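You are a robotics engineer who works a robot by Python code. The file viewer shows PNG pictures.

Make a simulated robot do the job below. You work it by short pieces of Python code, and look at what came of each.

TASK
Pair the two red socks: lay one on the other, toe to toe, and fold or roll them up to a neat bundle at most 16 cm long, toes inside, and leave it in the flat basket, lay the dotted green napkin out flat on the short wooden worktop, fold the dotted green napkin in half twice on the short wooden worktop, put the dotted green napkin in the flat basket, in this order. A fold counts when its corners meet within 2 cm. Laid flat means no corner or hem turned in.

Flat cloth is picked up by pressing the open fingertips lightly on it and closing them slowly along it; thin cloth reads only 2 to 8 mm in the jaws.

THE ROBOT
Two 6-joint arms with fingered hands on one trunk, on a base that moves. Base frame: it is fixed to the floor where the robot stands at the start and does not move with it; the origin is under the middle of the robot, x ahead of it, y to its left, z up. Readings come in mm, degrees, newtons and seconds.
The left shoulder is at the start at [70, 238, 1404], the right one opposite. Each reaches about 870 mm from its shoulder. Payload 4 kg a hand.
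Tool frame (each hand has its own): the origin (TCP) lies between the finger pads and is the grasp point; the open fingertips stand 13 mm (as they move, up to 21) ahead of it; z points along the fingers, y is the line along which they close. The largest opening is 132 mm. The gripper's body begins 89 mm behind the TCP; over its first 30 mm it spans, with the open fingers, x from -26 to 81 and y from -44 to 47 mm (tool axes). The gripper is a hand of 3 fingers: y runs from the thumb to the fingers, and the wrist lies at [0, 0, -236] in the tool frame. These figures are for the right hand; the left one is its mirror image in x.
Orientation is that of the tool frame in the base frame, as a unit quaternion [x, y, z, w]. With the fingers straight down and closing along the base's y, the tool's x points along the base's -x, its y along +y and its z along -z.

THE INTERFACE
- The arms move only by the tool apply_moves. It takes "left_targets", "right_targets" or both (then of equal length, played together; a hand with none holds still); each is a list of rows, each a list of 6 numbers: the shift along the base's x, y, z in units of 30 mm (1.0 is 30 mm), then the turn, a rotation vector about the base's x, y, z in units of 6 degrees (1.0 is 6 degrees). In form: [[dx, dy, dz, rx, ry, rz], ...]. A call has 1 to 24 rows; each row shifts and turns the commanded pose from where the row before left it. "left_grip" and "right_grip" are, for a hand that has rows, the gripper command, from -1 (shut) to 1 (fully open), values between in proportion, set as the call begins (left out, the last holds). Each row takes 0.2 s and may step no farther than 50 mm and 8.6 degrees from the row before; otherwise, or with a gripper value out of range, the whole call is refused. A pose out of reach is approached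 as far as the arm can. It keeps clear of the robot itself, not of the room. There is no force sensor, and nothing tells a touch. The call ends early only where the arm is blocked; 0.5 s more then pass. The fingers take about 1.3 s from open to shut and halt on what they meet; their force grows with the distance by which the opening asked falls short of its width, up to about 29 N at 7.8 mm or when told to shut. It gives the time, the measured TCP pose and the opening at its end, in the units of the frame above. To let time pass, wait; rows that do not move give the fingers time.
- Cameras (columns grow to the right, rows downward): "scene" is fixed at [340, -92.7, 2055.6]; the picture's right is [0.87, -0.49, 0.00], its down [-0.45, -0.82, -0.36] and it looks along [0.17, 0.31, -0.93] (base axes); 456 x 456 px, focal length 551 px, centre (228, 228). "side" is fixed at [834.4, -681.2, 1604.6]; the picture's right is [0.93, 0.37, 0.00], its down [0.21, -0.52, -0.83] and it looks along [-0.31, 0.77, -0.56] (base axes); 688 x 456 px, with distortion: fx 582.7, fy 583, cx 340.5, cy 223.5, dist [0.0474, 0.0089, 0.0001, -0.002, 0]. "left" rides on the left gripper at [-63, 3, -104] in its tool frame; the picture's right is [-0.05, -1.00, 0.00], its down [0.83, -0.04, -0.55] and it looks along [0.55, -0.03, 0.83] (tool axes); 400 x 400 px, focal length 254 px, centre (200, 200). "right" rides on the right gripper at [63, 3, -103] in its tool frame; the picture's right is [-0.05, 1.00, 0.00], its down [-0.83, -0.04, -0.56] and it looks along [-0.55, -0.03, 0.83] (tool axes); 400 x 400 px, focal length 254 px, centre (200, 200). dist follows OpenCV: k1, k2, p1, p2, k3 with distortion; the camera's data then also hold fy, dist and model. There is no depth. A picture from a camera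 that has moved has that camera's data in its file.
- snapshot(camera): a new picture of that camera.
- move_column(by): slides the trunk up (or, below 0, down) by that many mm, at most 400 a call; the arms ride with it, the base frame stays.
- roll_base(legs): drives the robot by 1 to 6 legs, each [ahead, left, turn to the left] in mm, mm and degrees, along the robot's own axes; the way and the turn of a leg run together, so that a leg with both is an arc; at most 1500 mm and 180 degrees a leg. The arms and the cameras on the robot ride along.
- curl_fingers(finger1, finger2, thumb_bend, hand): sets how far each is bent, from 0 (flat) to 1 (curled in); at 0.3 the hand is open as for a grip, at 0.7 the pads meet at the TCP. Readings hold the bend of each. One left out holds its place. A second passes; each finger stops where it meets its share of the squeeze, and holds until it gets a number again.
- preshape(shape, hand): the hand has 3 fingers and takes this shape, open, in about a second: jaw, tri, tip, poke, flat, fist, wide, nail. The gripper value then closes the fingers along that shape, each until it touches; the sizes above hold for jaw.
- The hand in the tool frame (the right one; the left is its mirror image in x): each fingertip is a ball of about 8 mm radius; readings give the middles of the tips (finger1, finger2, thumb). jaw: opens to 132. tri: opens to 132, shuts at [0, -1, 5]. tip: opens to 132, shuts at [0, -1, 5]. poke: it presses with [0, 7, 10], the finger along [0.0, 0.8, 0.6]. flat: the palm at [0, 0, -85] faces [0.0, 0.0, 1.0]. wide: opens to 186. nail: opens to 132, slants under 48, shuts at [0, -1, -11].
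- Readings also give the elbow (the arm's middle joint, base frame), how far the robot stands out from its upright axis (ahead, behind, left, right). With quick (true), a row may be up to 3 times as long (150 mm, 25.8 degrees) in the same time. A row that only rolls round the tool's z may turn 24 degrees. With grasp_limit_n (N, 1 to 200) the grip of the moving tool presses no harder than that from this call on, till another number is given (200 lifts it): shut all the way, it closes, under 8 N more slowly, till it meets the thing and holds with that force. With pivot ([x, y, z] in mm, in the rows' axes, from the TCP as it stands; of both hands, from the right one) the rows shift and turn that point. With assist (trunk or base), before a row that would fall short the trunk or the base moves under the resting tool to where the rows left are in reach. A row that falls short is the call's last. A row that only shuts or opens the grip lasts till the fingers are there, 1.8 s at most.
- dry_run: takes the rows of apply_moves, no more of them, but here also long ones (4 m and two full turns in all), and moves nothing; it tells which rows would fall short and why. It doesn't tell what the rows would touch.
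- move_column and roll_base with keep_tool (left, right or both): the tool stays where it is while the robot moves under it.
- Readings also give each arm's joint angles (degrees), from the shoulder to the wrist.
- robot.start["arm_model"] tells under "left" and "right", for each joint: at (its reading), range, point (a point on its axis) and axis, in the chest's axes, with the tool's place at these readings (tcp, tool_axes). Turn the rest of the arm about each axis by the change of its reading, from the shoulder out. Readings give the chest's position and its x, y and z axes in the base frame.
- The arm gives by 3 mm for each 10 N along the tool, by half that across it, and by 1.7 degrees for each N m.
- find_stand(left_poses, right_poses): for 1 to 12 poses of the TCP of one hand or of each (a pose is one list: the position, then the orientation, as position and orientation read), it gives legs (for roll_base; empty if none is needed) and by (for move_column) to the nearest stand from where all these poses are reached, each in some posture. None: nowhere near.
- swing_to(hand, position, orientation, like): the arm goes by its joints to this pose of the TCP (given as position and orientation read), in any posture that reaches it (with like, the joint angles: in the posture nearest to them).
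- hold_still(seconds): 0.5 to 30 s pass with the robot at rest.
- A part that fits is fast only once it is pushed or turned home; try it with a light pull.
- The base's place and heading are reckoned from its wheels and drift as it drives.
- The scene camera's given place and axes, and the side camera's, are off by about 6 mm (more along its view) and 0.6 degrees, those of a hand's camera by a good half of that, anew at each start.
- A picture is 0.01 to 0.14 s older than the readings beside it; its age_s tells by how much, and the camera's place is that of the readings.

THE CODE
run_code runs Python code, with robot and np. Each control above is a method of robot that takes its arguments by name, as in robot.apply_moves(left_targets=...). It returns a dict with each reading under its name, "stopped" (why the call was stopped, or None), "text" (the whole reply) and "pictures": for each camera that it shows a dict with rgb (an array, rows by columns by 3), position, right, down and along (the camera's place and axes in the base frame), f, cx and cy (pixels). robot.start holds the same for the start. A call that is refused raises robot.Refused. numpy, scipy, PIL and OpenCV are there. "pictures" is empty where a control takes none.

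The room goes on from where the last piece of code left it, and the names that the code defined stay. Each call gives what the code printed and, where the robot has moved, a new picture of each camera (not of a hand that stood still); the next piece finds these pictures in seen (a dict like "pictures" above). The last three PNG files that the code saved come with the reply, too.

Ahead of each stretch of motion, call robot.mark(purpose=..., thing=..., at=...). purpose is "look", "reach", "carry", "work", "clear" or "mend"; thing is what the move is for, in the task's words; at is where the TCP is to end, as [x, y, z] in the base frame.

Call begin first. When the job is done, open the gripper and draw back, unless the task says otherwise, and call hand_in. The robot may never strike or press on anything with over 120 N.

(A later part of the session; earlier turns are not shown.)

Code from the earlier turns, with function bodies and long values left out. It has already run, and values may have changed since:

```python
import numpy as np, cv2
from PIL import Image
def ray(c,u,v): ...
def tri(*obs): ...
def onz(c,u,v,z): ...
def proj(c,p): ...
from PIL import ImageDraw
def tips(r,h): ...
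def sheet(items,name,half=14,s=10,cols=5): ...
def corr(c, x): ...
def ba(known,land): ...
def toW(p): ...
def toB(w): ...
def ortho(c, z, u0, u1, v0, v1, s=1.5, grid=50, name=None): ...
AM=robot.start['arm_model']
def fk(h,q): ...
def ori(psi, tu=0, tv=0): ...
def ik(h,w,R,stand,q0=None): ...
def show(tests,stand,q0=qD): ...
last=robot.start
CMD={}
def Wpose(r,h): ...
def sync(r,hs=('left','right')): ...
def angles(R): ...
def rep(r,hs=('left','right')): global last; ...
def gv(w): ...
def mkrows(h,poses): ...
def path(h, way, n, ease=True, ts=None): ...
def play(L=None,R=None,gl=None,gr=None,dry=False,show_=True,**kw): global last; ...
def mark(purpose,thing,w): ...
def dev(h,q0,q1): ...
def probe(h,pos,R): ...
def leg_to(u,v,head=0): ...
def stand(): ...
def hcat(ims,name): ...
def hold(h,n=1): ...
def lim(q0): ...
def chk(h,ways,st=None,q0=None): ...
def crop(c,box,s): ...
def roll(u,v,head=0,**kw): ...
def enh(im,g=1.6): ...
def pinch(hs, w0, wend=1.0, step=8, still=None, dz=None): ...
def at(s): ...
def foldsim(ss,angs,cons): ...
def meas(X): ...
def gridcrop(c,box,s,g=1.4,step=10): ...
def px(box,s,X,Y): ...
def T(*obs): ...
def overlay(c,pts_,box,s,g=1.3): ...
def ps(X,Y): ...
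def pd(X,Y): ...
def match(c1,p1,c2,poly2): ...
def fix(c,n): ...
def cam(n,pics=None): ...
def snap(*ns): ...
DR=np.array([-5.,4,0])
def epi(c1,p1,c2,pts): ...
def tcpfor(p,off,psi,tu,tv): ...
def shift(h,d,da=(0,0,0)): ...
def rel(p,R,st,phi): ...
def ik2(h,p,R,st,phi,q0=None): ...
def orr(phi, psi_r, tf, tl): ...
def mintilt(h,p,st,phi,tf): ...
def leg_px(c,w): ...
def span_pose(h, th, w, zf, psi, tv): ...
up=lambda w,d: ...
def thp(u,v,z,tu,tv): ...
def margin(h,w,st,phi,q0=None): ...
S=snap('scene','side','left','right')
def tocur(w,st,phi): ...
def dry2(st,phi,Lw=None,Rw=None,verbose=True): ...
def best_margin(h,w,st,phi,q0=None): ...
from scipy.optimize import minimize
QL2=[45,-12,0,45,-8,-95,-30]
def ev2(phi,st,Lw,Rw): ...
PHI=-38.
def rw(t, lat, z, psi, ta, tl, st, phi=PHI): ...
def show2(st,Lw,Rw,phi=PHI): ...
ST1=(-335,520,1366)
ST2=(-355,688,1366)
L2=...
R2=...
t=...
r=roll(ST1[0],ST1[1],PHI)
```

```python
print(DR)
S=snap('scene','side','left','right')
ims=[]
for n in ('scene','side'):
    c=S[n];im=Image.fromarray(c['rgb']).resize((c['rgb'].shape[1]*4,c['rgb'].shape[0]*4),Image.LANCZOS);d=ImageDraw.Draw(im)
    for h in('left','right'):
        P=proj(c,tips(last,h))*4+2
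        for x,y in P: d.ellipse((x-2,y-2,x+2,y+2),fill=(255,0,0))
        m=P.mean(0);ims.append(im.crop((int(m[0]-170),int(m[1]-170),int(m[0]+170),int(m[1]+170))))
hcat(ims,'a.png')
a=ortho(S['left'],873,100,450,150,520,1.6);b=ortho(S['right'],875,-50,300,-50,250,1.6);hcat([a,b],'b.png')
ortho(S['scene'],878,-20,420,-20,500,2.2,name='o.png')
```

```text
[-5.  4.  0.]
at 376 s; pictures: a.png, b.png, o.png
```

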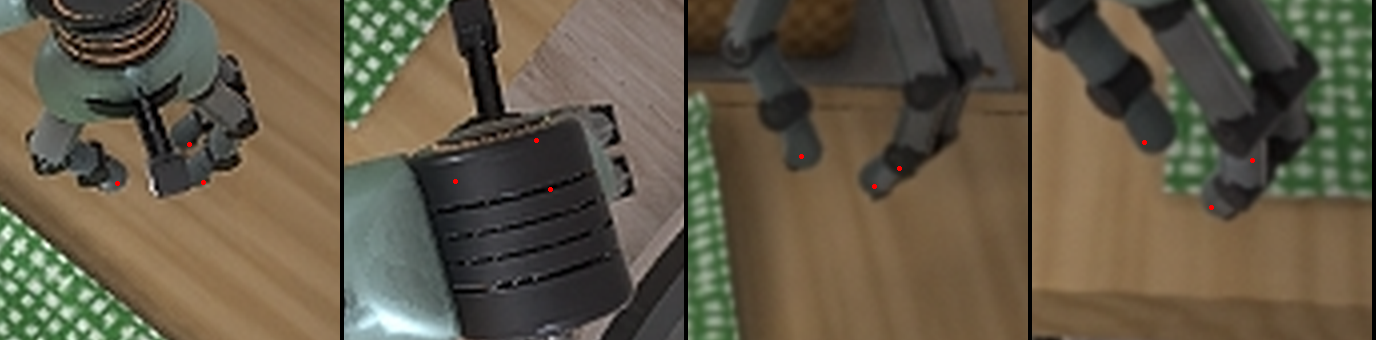

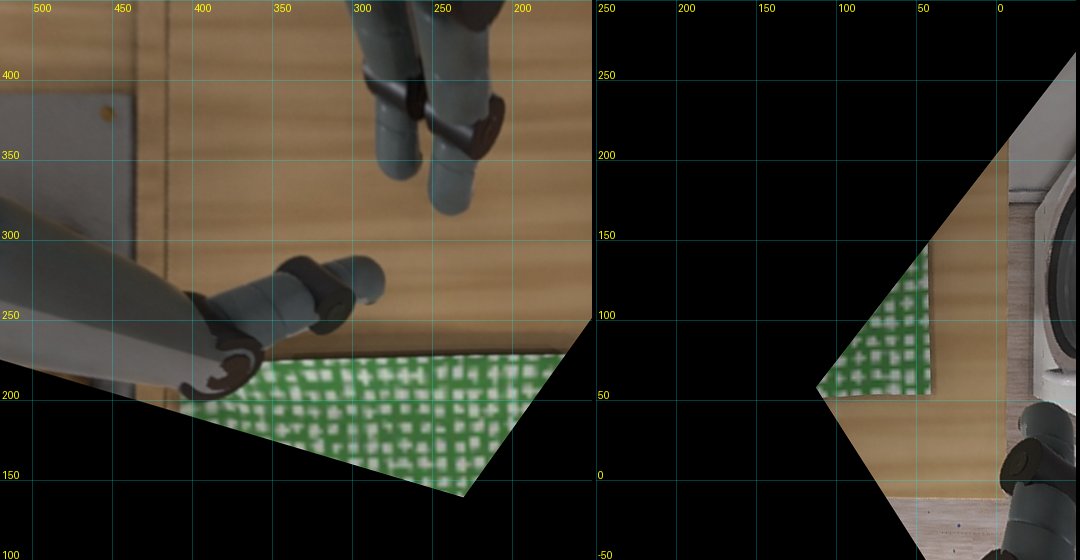

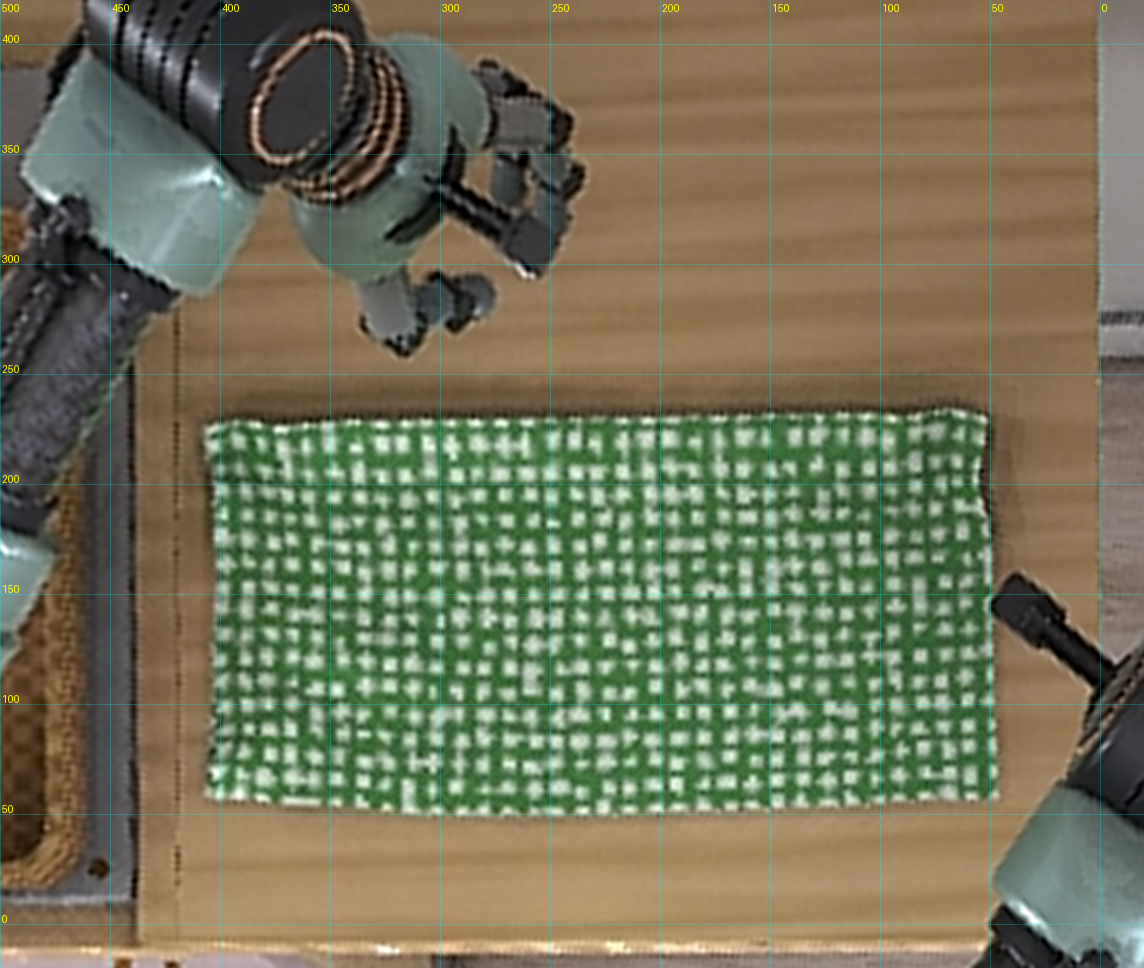

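```python
DR=np.array([-7.,-1.,0])
L=path('left',[(216,224,918,0,0,0)],18);R=path('right',[(90,52,985,0,2,2)],18)
t=play(L,R,dry=True);assert 'every row' in t['text']
mark('reach','dotted green napkin',(216,224,886))
r=play(L,R,gl=46,gr=76)
S=snap('scene','side','left','right')
a=ortho(S['left'],881,100,300,110,340,3);b=ortho(S['scene'],881,100,300,110,340,3);hcat([a,b],'b.png')
a=ortho(S['right'],878,20,260,0,260,2.6);b=ortho(S['scene'],878,20,260,0,260,2.6);hcat([a,b],'a.png')
```

```text
every row is in reach
left fingertips at the last pose, as now bent (base frame): [[691.0, 148.0, 912.0], [668.0, 141.0, 912.0], [693.0, 104.0, 913.0]]
right fingertips at the last pose, as now bent (base frame): [[600.0, -60.0, 981.0], [623.0, -53.0, 981.0], [625.0, -97.0, 980.0]]
Traceback (most recent call last):
  File "code160", line 5, in <module>
    r=play(L,R,gl=46,gr=76)
  File "code10", line 57, in play
    r=robot.apply_moves(**a)
Refused: row 8 steps farther than a row can; nothing moved
at 376 s; pictures: scene, side
```

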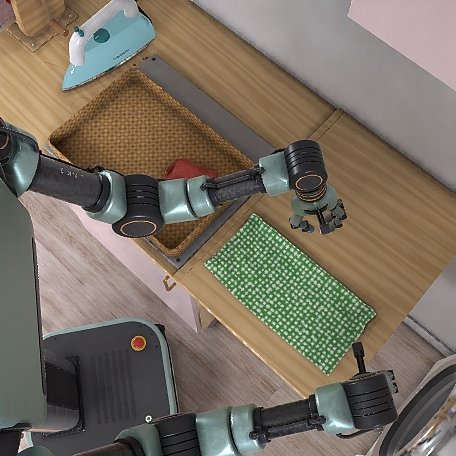

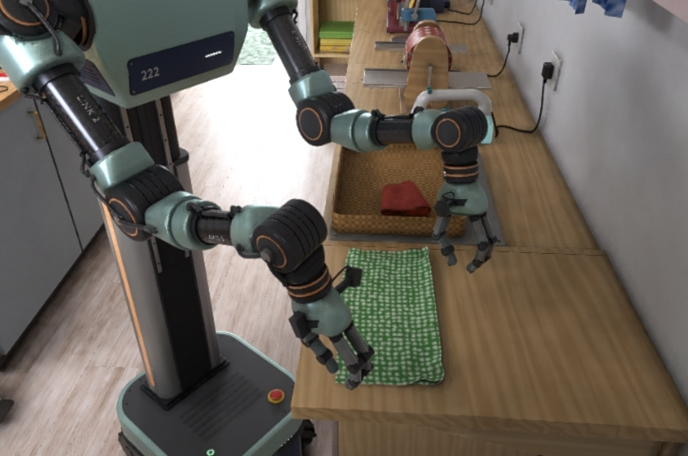

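```python
L=path('left',[(216,224,918,0,0,0)],20);R=path('right',[(90,52,985,0,2,2)],20)
mark('reach','dotted green napkin',(216,224,886))
r=play(L,R,gl=46,gr=76)
S=snap('scene','side','left','right')
a=ortho(S['left'],881,100,300,110,340,3);b=ortho(S['scene'],881,100,300,110,340,3);hcat([a,b],'b.png')
a=ortho(S['right'],878,20,260,0,260,2.6);b=ortho(S['scene'],878,20,260,0,260,2.6);hcat([a,b],'a.png')
```

```text
t 381.2 stopped None chest [-336.7  509.1 1365. ]
  left [216.8 225.2 918.2] [0.1 0.2 0.1] err [0.8 1.2 0.2] w 45.3 q [43, -14, 0, 51, -11, -95, 136] bend [0.56, 0.56, 0.56]
     tips [[229.2, 255.8, 914.4], [205.1, 256.6, 913.4], [217.5, 193.0, 914.1]]
  right [ 91.6  52.5 985.1] [-0.1  2.2  2.1] err [1.6 0.5 0.1] w 74.7 q [44, -14, 0, 62, -7, -106, -119] bend [0.47, 0.47, 0.48]
     tips [[80.4, 99.2, 981.0], [103.9, 98.2, 982.1], [91.9, 5.4, 980.4]]
at 381 s; pictures: scene, right, left, side, b.png, a.png
```

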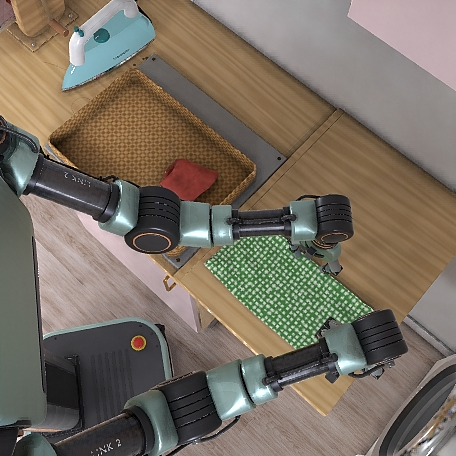

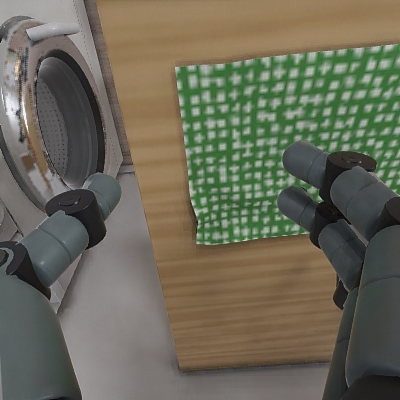

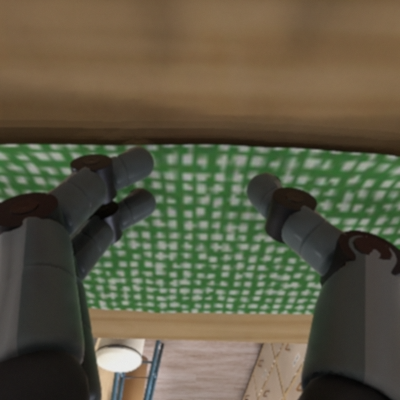

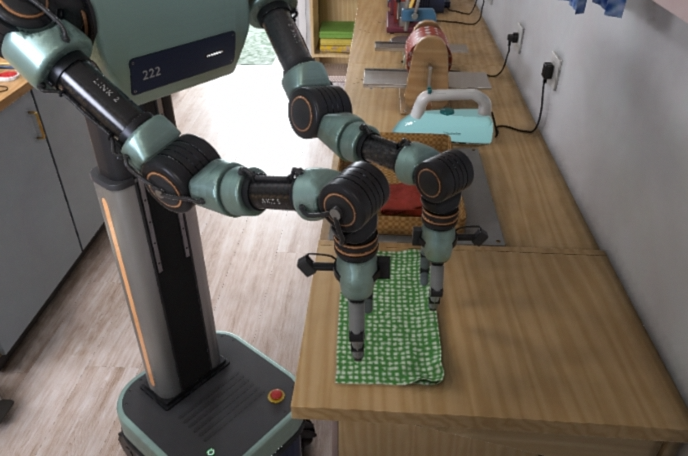

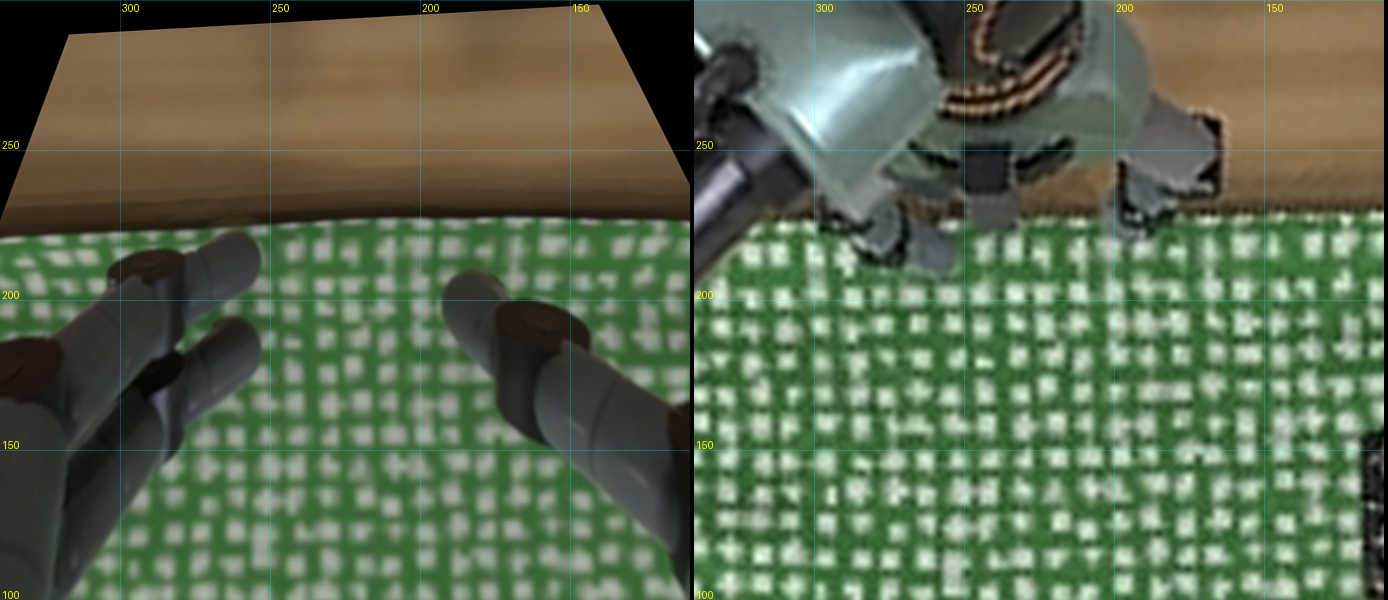

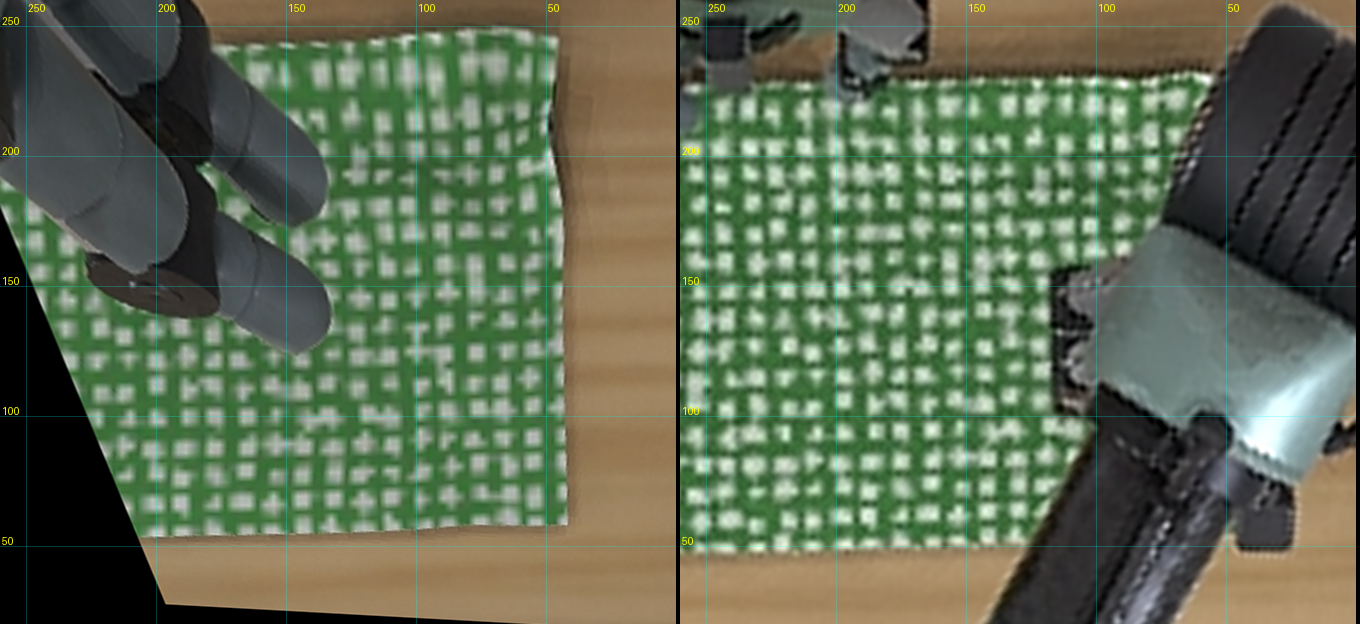

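```python
REF=S
r=play(path('left',[(213.5,222,885.8,0,0,0)],5))
S=snap('scene','side','left','right');REF1=S
a=ortho(S['left'],877,130,270,130,320,3.6);b=crop(S['side'],(380,250,480,340),6);hcat([a,b],'b.png')
```

```text
t 382.6 stopped None chest [-337.3  511.2 1364.7]
  left [214.  222.1 886.7] [0.1 0.4 0.1] err [0.5 0.1 0.9] w 45.9 q [43, -14, 0, 45, -10, -89, 137] bend [0.56, 0.56, 0.56]
     tips [[226.3, 252.7, 882.9], [202.2, 253.5, 881.9], [214.7, 189.9, 882.6]]
at 383 s; pictures: scene, left, side, b.png
```

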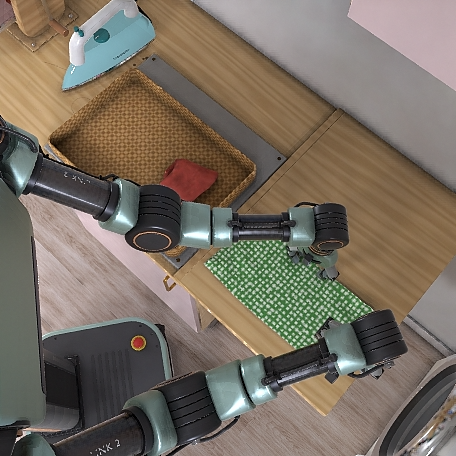

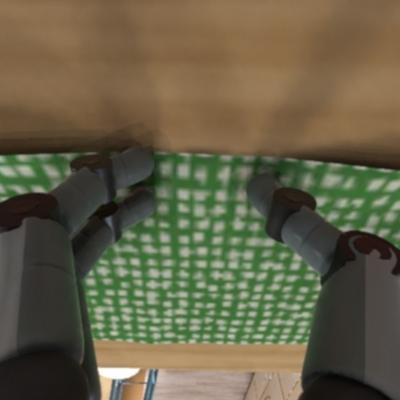

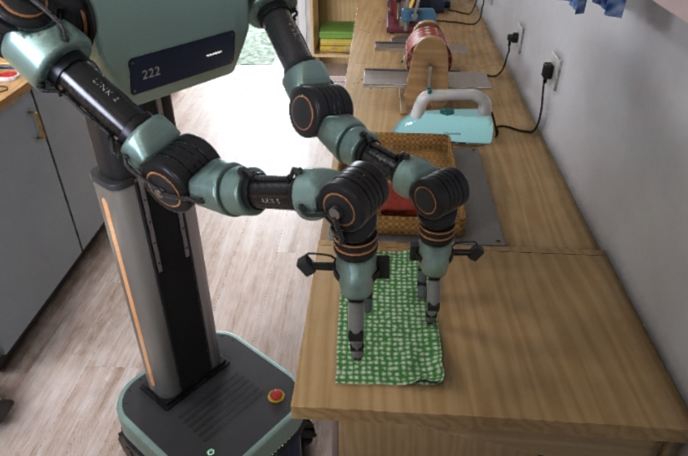

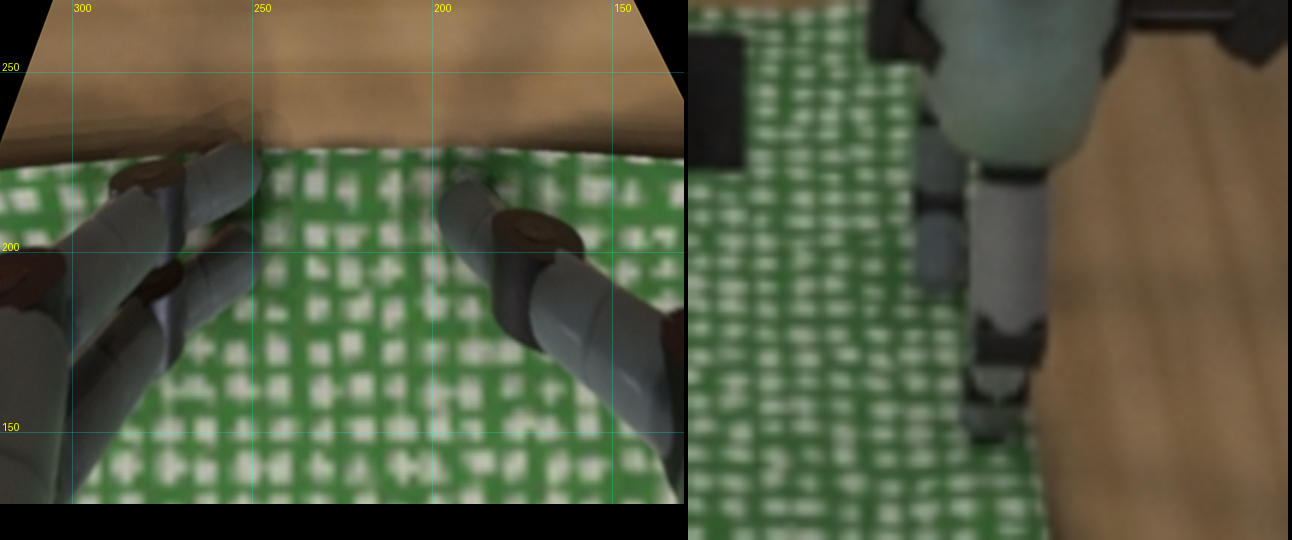

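```python
mark('work','dotted green napkin',(214,223,885))
r=pinch(['left'],46,32,step=7,dz={'left':-1.2})
S=snap('scene','side','left','right')
a=ortho(S['left'],877,130,270,130,320,3.6);b=ortho(REF1['left'],877,130,270,130,320,3.6);hcat([b,a],'b.png')
```

```text
39.0 [(35.3, 885.4)]
32.0 [(28.3, 886.8)]
t 384.5 stopped None chest [-337.3  510.7 1365.2]
  left [216.4 220.8 886.8] [0.1 0.2 0.1] err [ 2.9 -1.2  2.2] w 28.3 q [44, -14, 0, 44, -10, -88, 137] bend [0.64, 0.64, 0.62]
     tips [[227.8, 239.9, 882.8], [204.2, 239.5, 882.9], [216.4, 201.4, 884.0]]
at 385 s; pictures: scene, left, side, b.png
```

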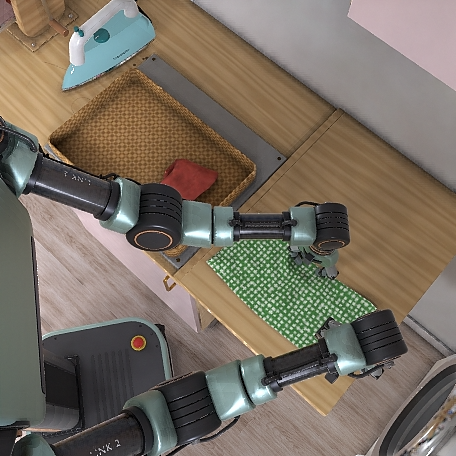

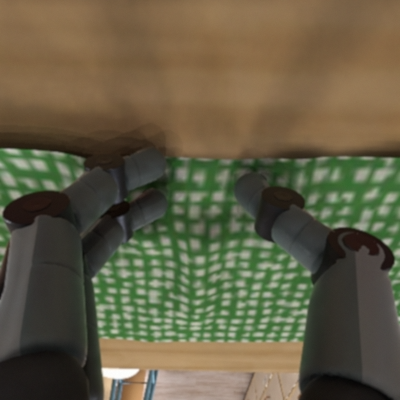

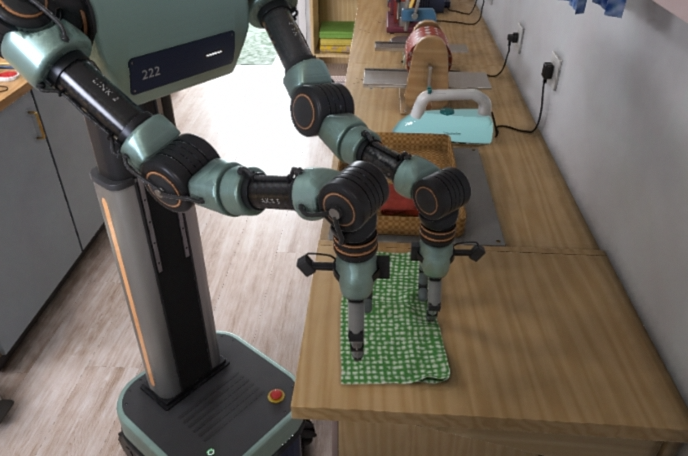

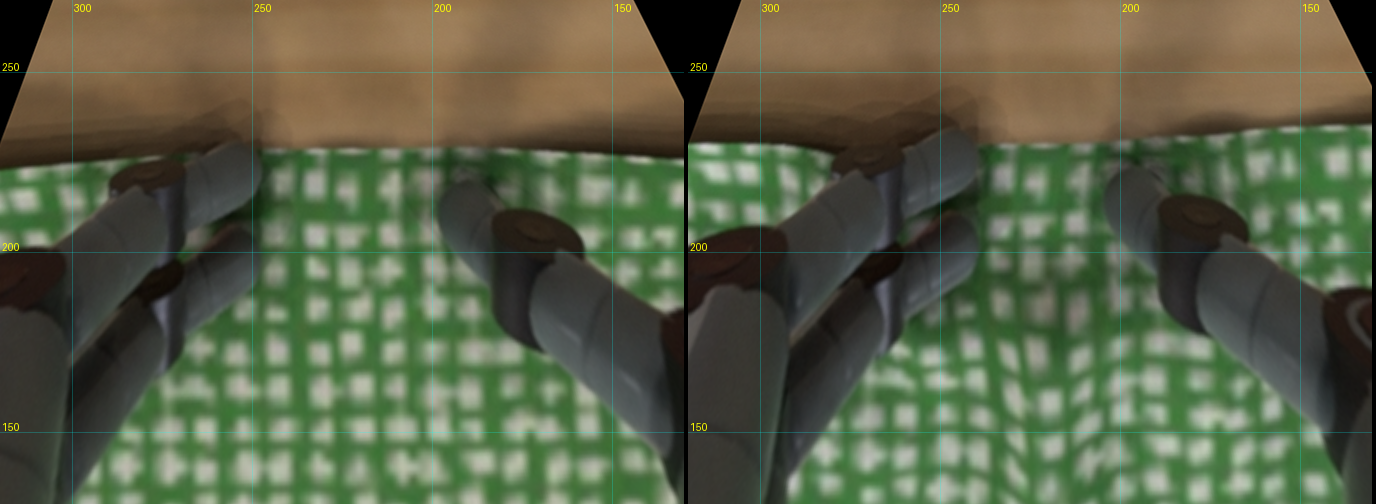

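```python
a=ortho(REF1['scene'],877,20,280,20,430,1.7);b=ortho(S['scene'],877,20,280,20,430,1.7);hcat([a,b],'a.png')
hcat([crop(S['left'],(100,110,320,350),3.2),crop(S['side'],(330,240,470,400),4.8)],'b.png')
hcat([crop(S['right'],(150,20,400,270),3)],'c.png')
```

```text
at 385 s; pictures: a.png, b.png, c.png
```

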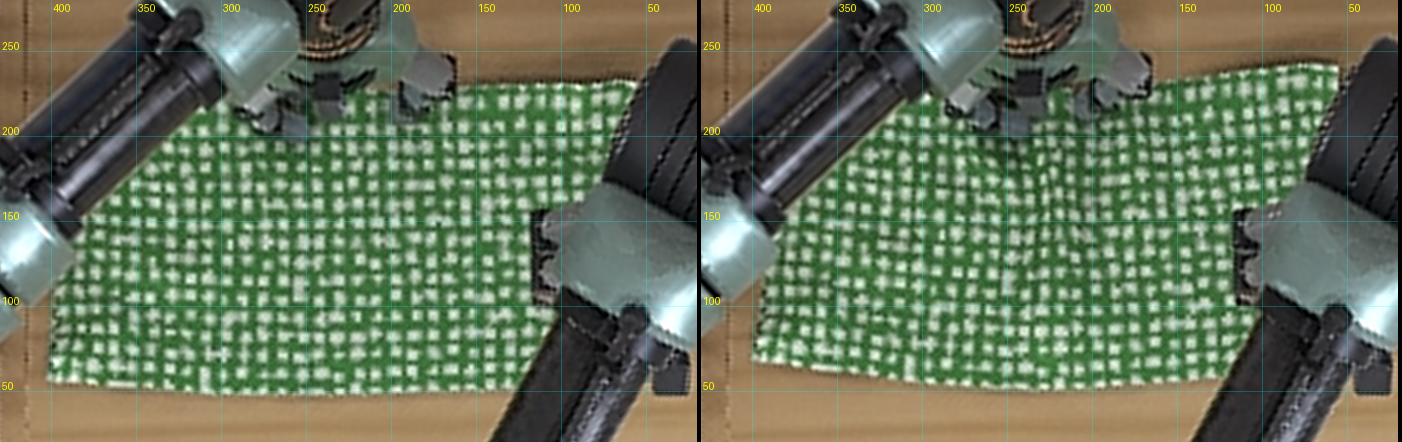

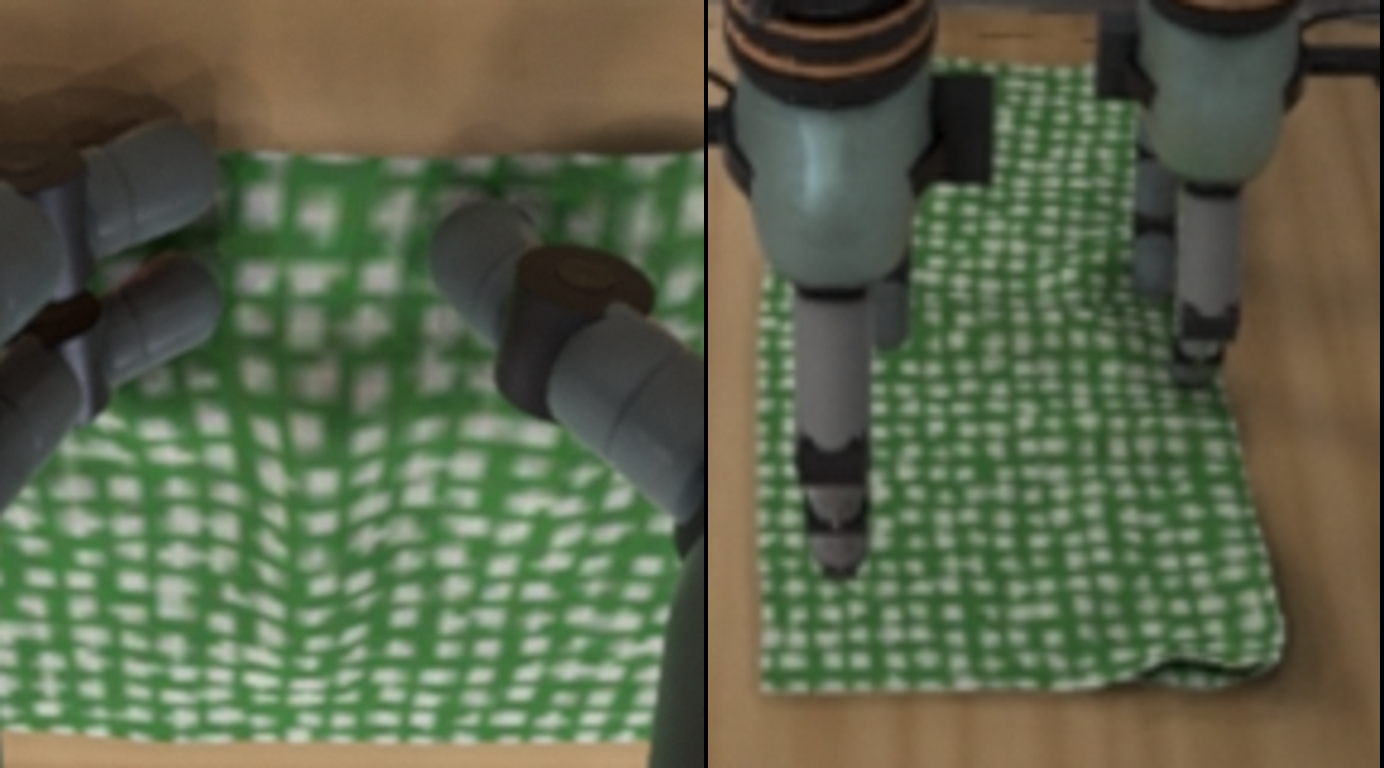

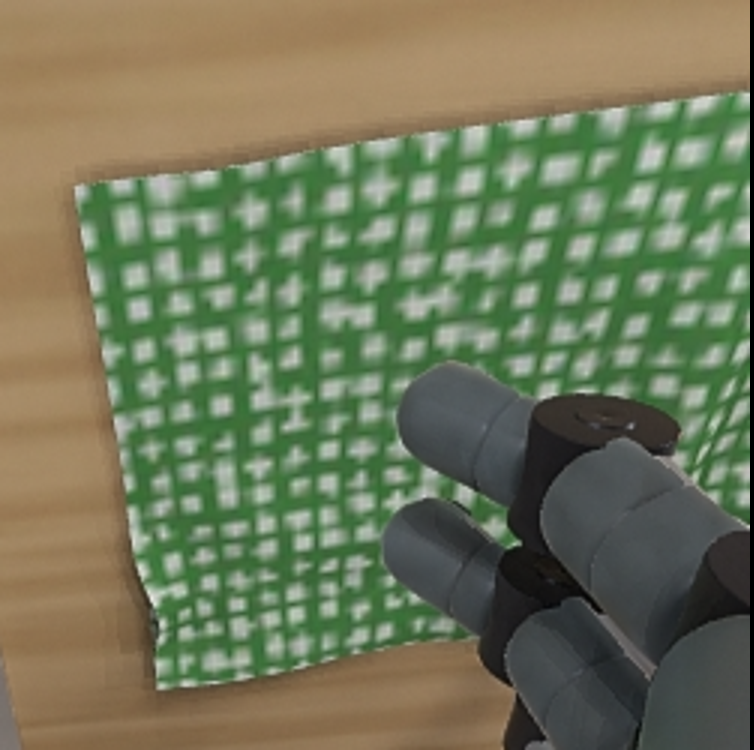

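```python
r=pinch(['left'],32,18,step=7)
S2=snap('scene','side','left','right')
hcat([crop(S2['left'],(100,110,320,350),3.2),crop(S2['side'],(330,240,470,400),4.8)],'b.png')
a=ortho(S['scene'],877,20,280,20,430,1.7);b=ortho(S2['scene'],877,20,280,20,430,1.7);hcat([a,b],'a.png')
```

```text
25.0 [(33.1, 887.8)]
18.0 [(33.5, 887.6)]
t 395.9 stopped None chest [-338.8  512.1 1365.2]
  left [214.7 222.2 887.6] [0.1 0.3 0.2] err [1.2 0.2 3. ] w 33.5 q [44, -14, 0, 44, -10, -88, 137] bend [0.6, 0.61, 0.6]
     tips [[226.6, 245.6, 883.2], [202.5, 247.0, 882.7], [214.7, 196.2, 883.8]]
at 396 s; pictures: scene, side, b.png, a.png
```

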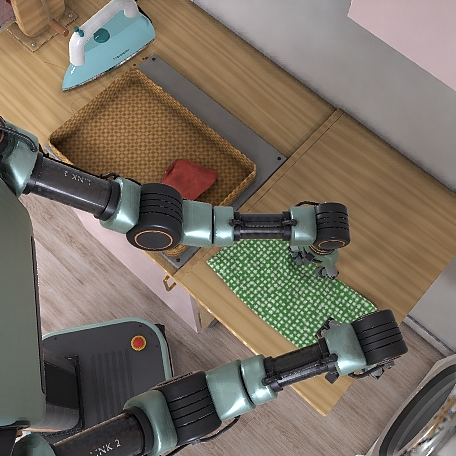

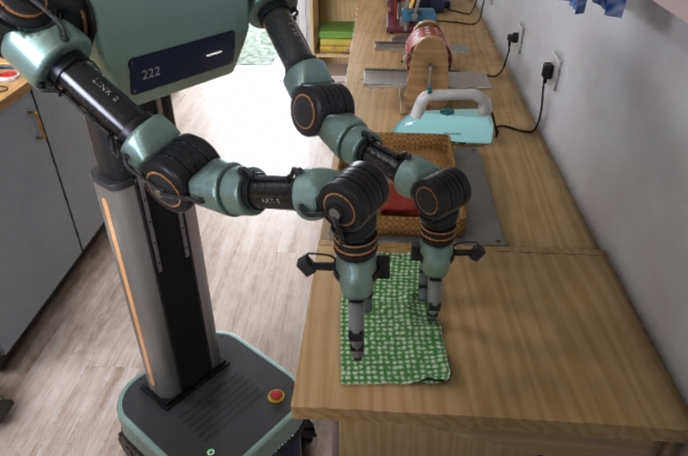

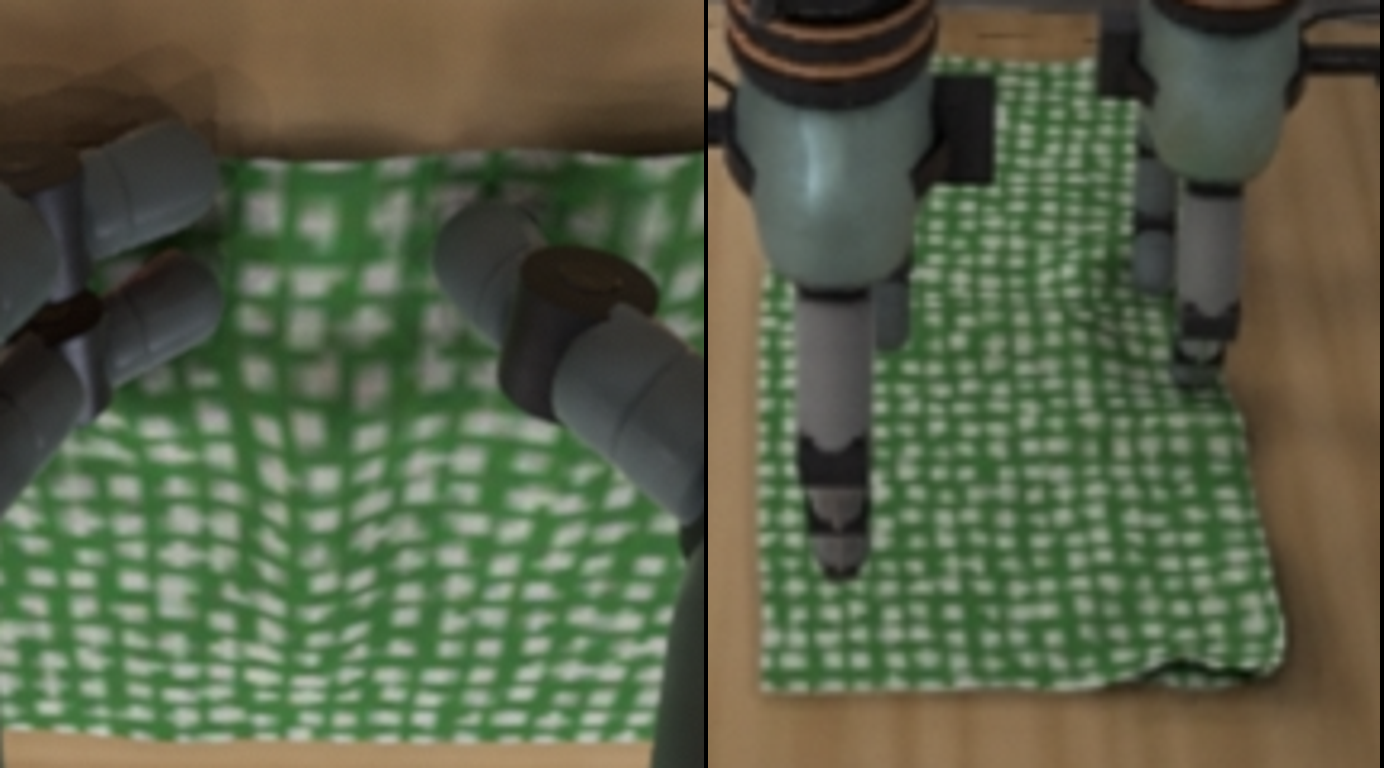

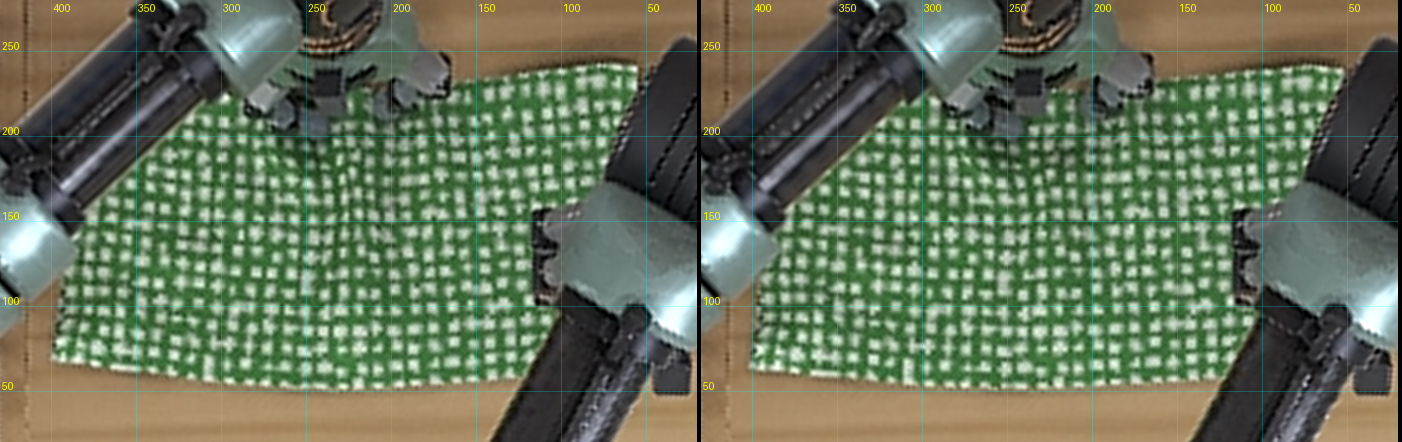

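```python
r=play([(CMD['left'][0]+np.array([0,0,1.6]),CMD['left'][1])]*2)
S3=snap('scene','side','left','right')
hcat([crop(S3['left'],(100,110,320,350),3.2),crop(S3['side'],(330,240,470,400),4.8)],'b.png')
```

```text
t 396.6 stopped None chest [-338.9  511.  1365.1]
  left [215.4 223.1 887.3] [0.1 0.3 0.2] err [1.9 1.1 1.1] w 31.7 q [44, -14, 0, 44, -10, -88, 137] bend [0.6, 0.6, 0.61]
     tips [[227.3, 246.5, 882.9], [203.9, 247.1, 881.5], [215.1, 197.4, 882.2]]
at 397 s; pictures: scene, side, b.png
```

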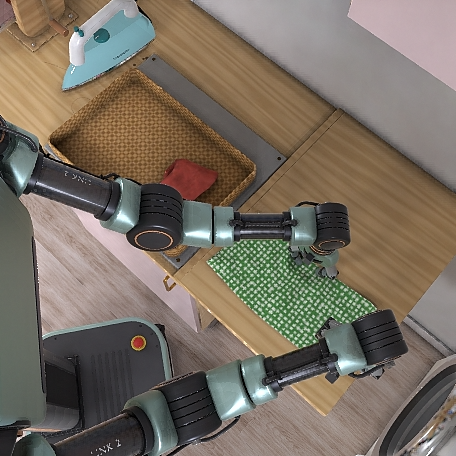

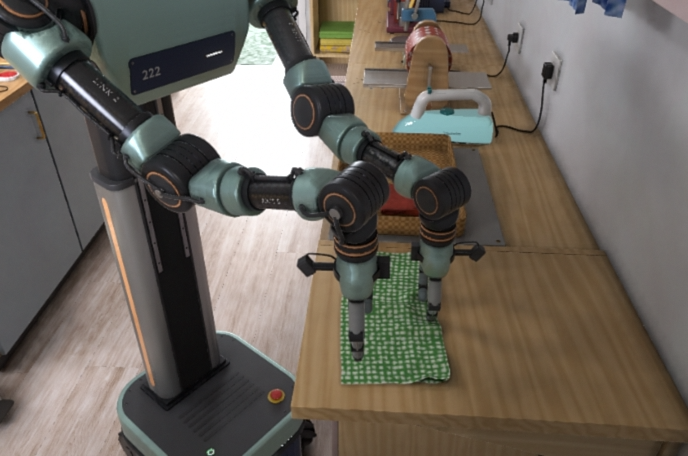

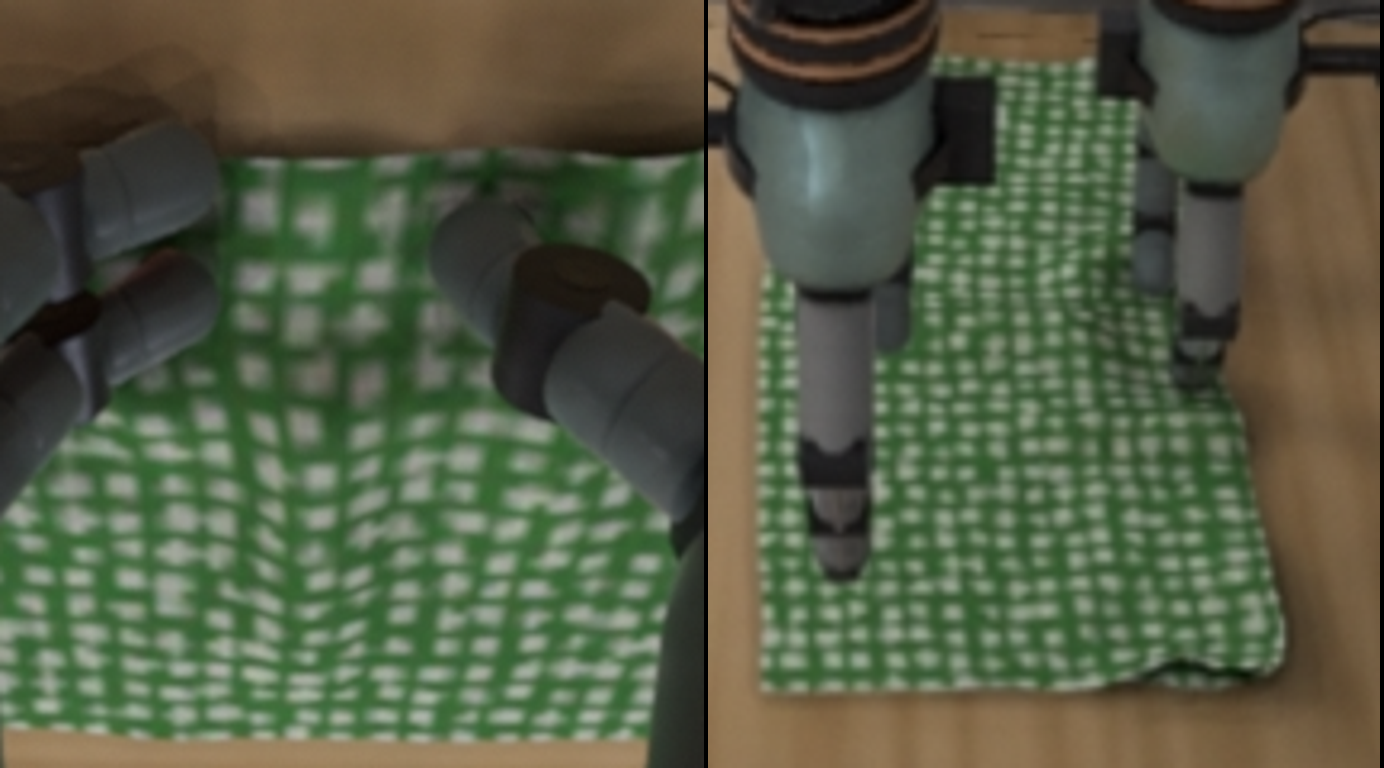

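```python
mark('mend','dotted green napkin',(206,223,900))
r=play(hold('left',1),gl=47)
r=play(path('left',[(209,222.5,902,0,0,0)],3))
r=play(path('left',[(203,222.5,902,0,0,0)],3),gl=96)
S=snap('scene','side','left','right')
a=ortho(S['left'],877,130,270,130,320,3.6);hcat([a,crop(S['side'],(330,240,470,400),4.2)],'b.png')
ortho(S['scene'],877,20,280,20,430,2.5,name='a.png')
```

```text
t 397.5 stopped None chest [-338.7  510.8 1365.1]
  left [216.1 221.8 886.1] [0.1 0.3 0.2] err [ 2.6 -0.2 -0.1] w 46.9 q [44, -14, 0, 44, -10, -88, 137] bend [0.58, 0.56, 0.55]
     tips [[228.1, 250.9, 882.1], [204.5, 252.3, 881.2], [215.6, 191.0, 882.3]]
t 398.5 stopped None chest [-338.4  510.7 1365.1]
  left [209.7 222.9 901.5] [0.1 0.2 0.1] err [ 0.7  0.4 -0.5] w 46.2 q [42, -15, 0, 50, -11, -92, 136] bend [0.56, 0.56, 0.56]
     tips [[222.5, 253.5, 897.5], [198.1, 253.4, 896.6], [209.2, 192.0, 897.8]]
t 399.6 stopped None chest [-336.9  511.3 1364.7]
  left [203.1 222.5 901.8] [0.1 0.1 0.1] err [ 0.1  0.  -0.2] w 94.1 q [41, -15, 0, 51, -12, -93, 136] bend [0.41, 0.41, 0.42]
     tips [[214.8, 277.3, 897.0], [190.8, 278.8, 897.3], [203.4, 165.6, 898.1]]
at 400 s; pictures: scene, left, side, b.png, a.png
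```

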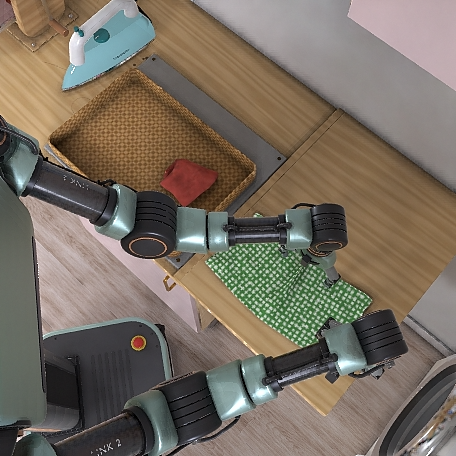

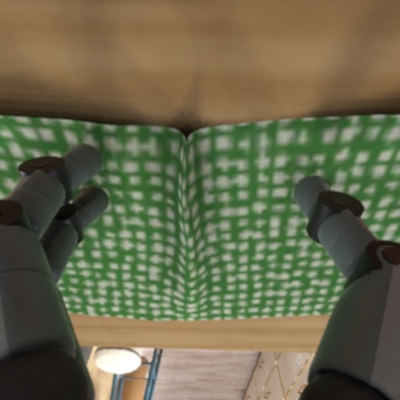

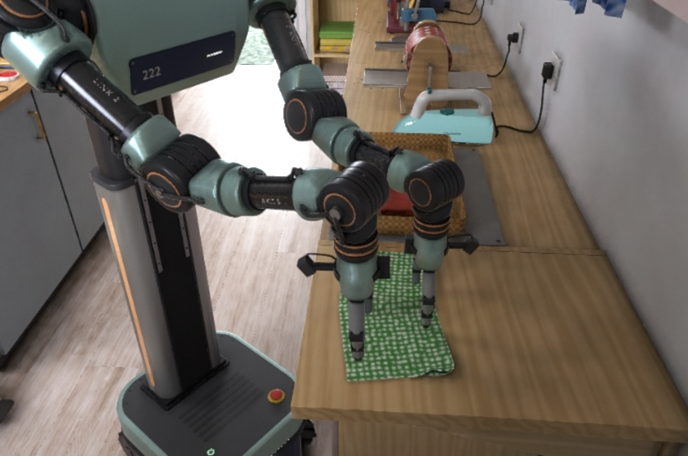

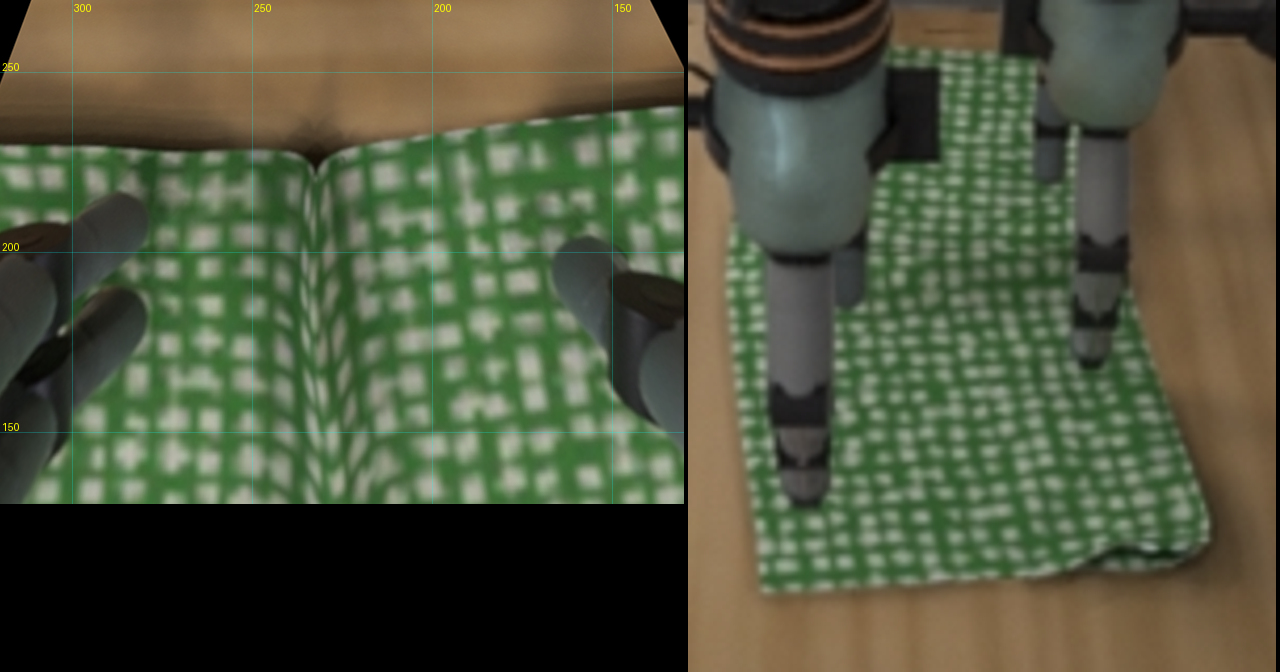

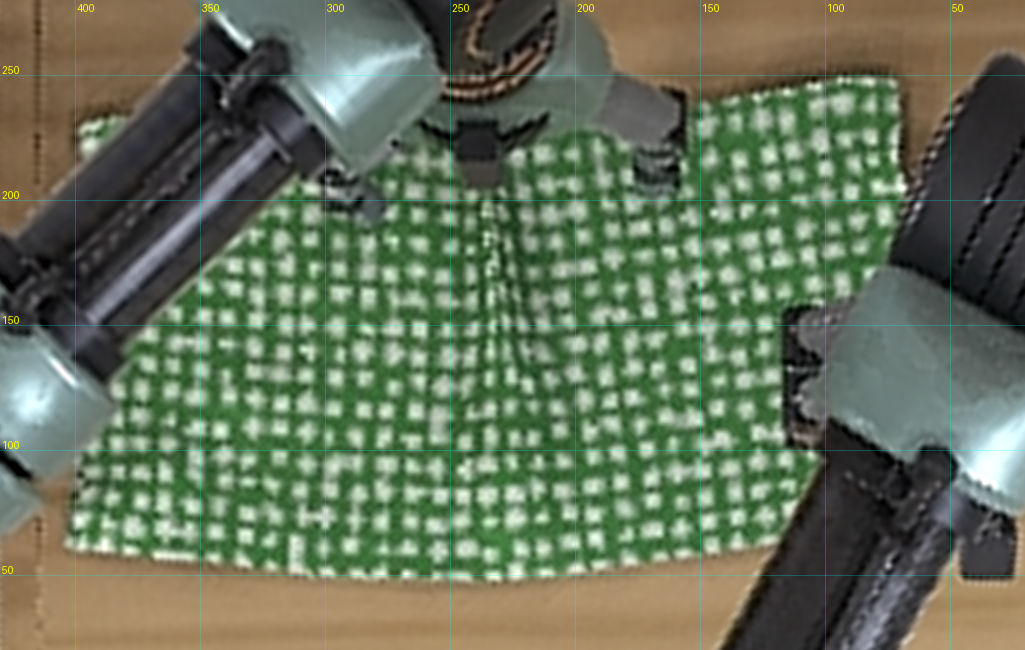

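```python
hcat([crop(S['left'],(120,100,260,330),3.8),crop(S['side'],(365,280,445,340),10)],'b.png')
hcat([crop(S['right'],(150,20,400,270),3),crop(S['scene'],(265,230,335,300),9)],'c.png')
```

```text
at 400 s; pictures: b.png, c.png
```

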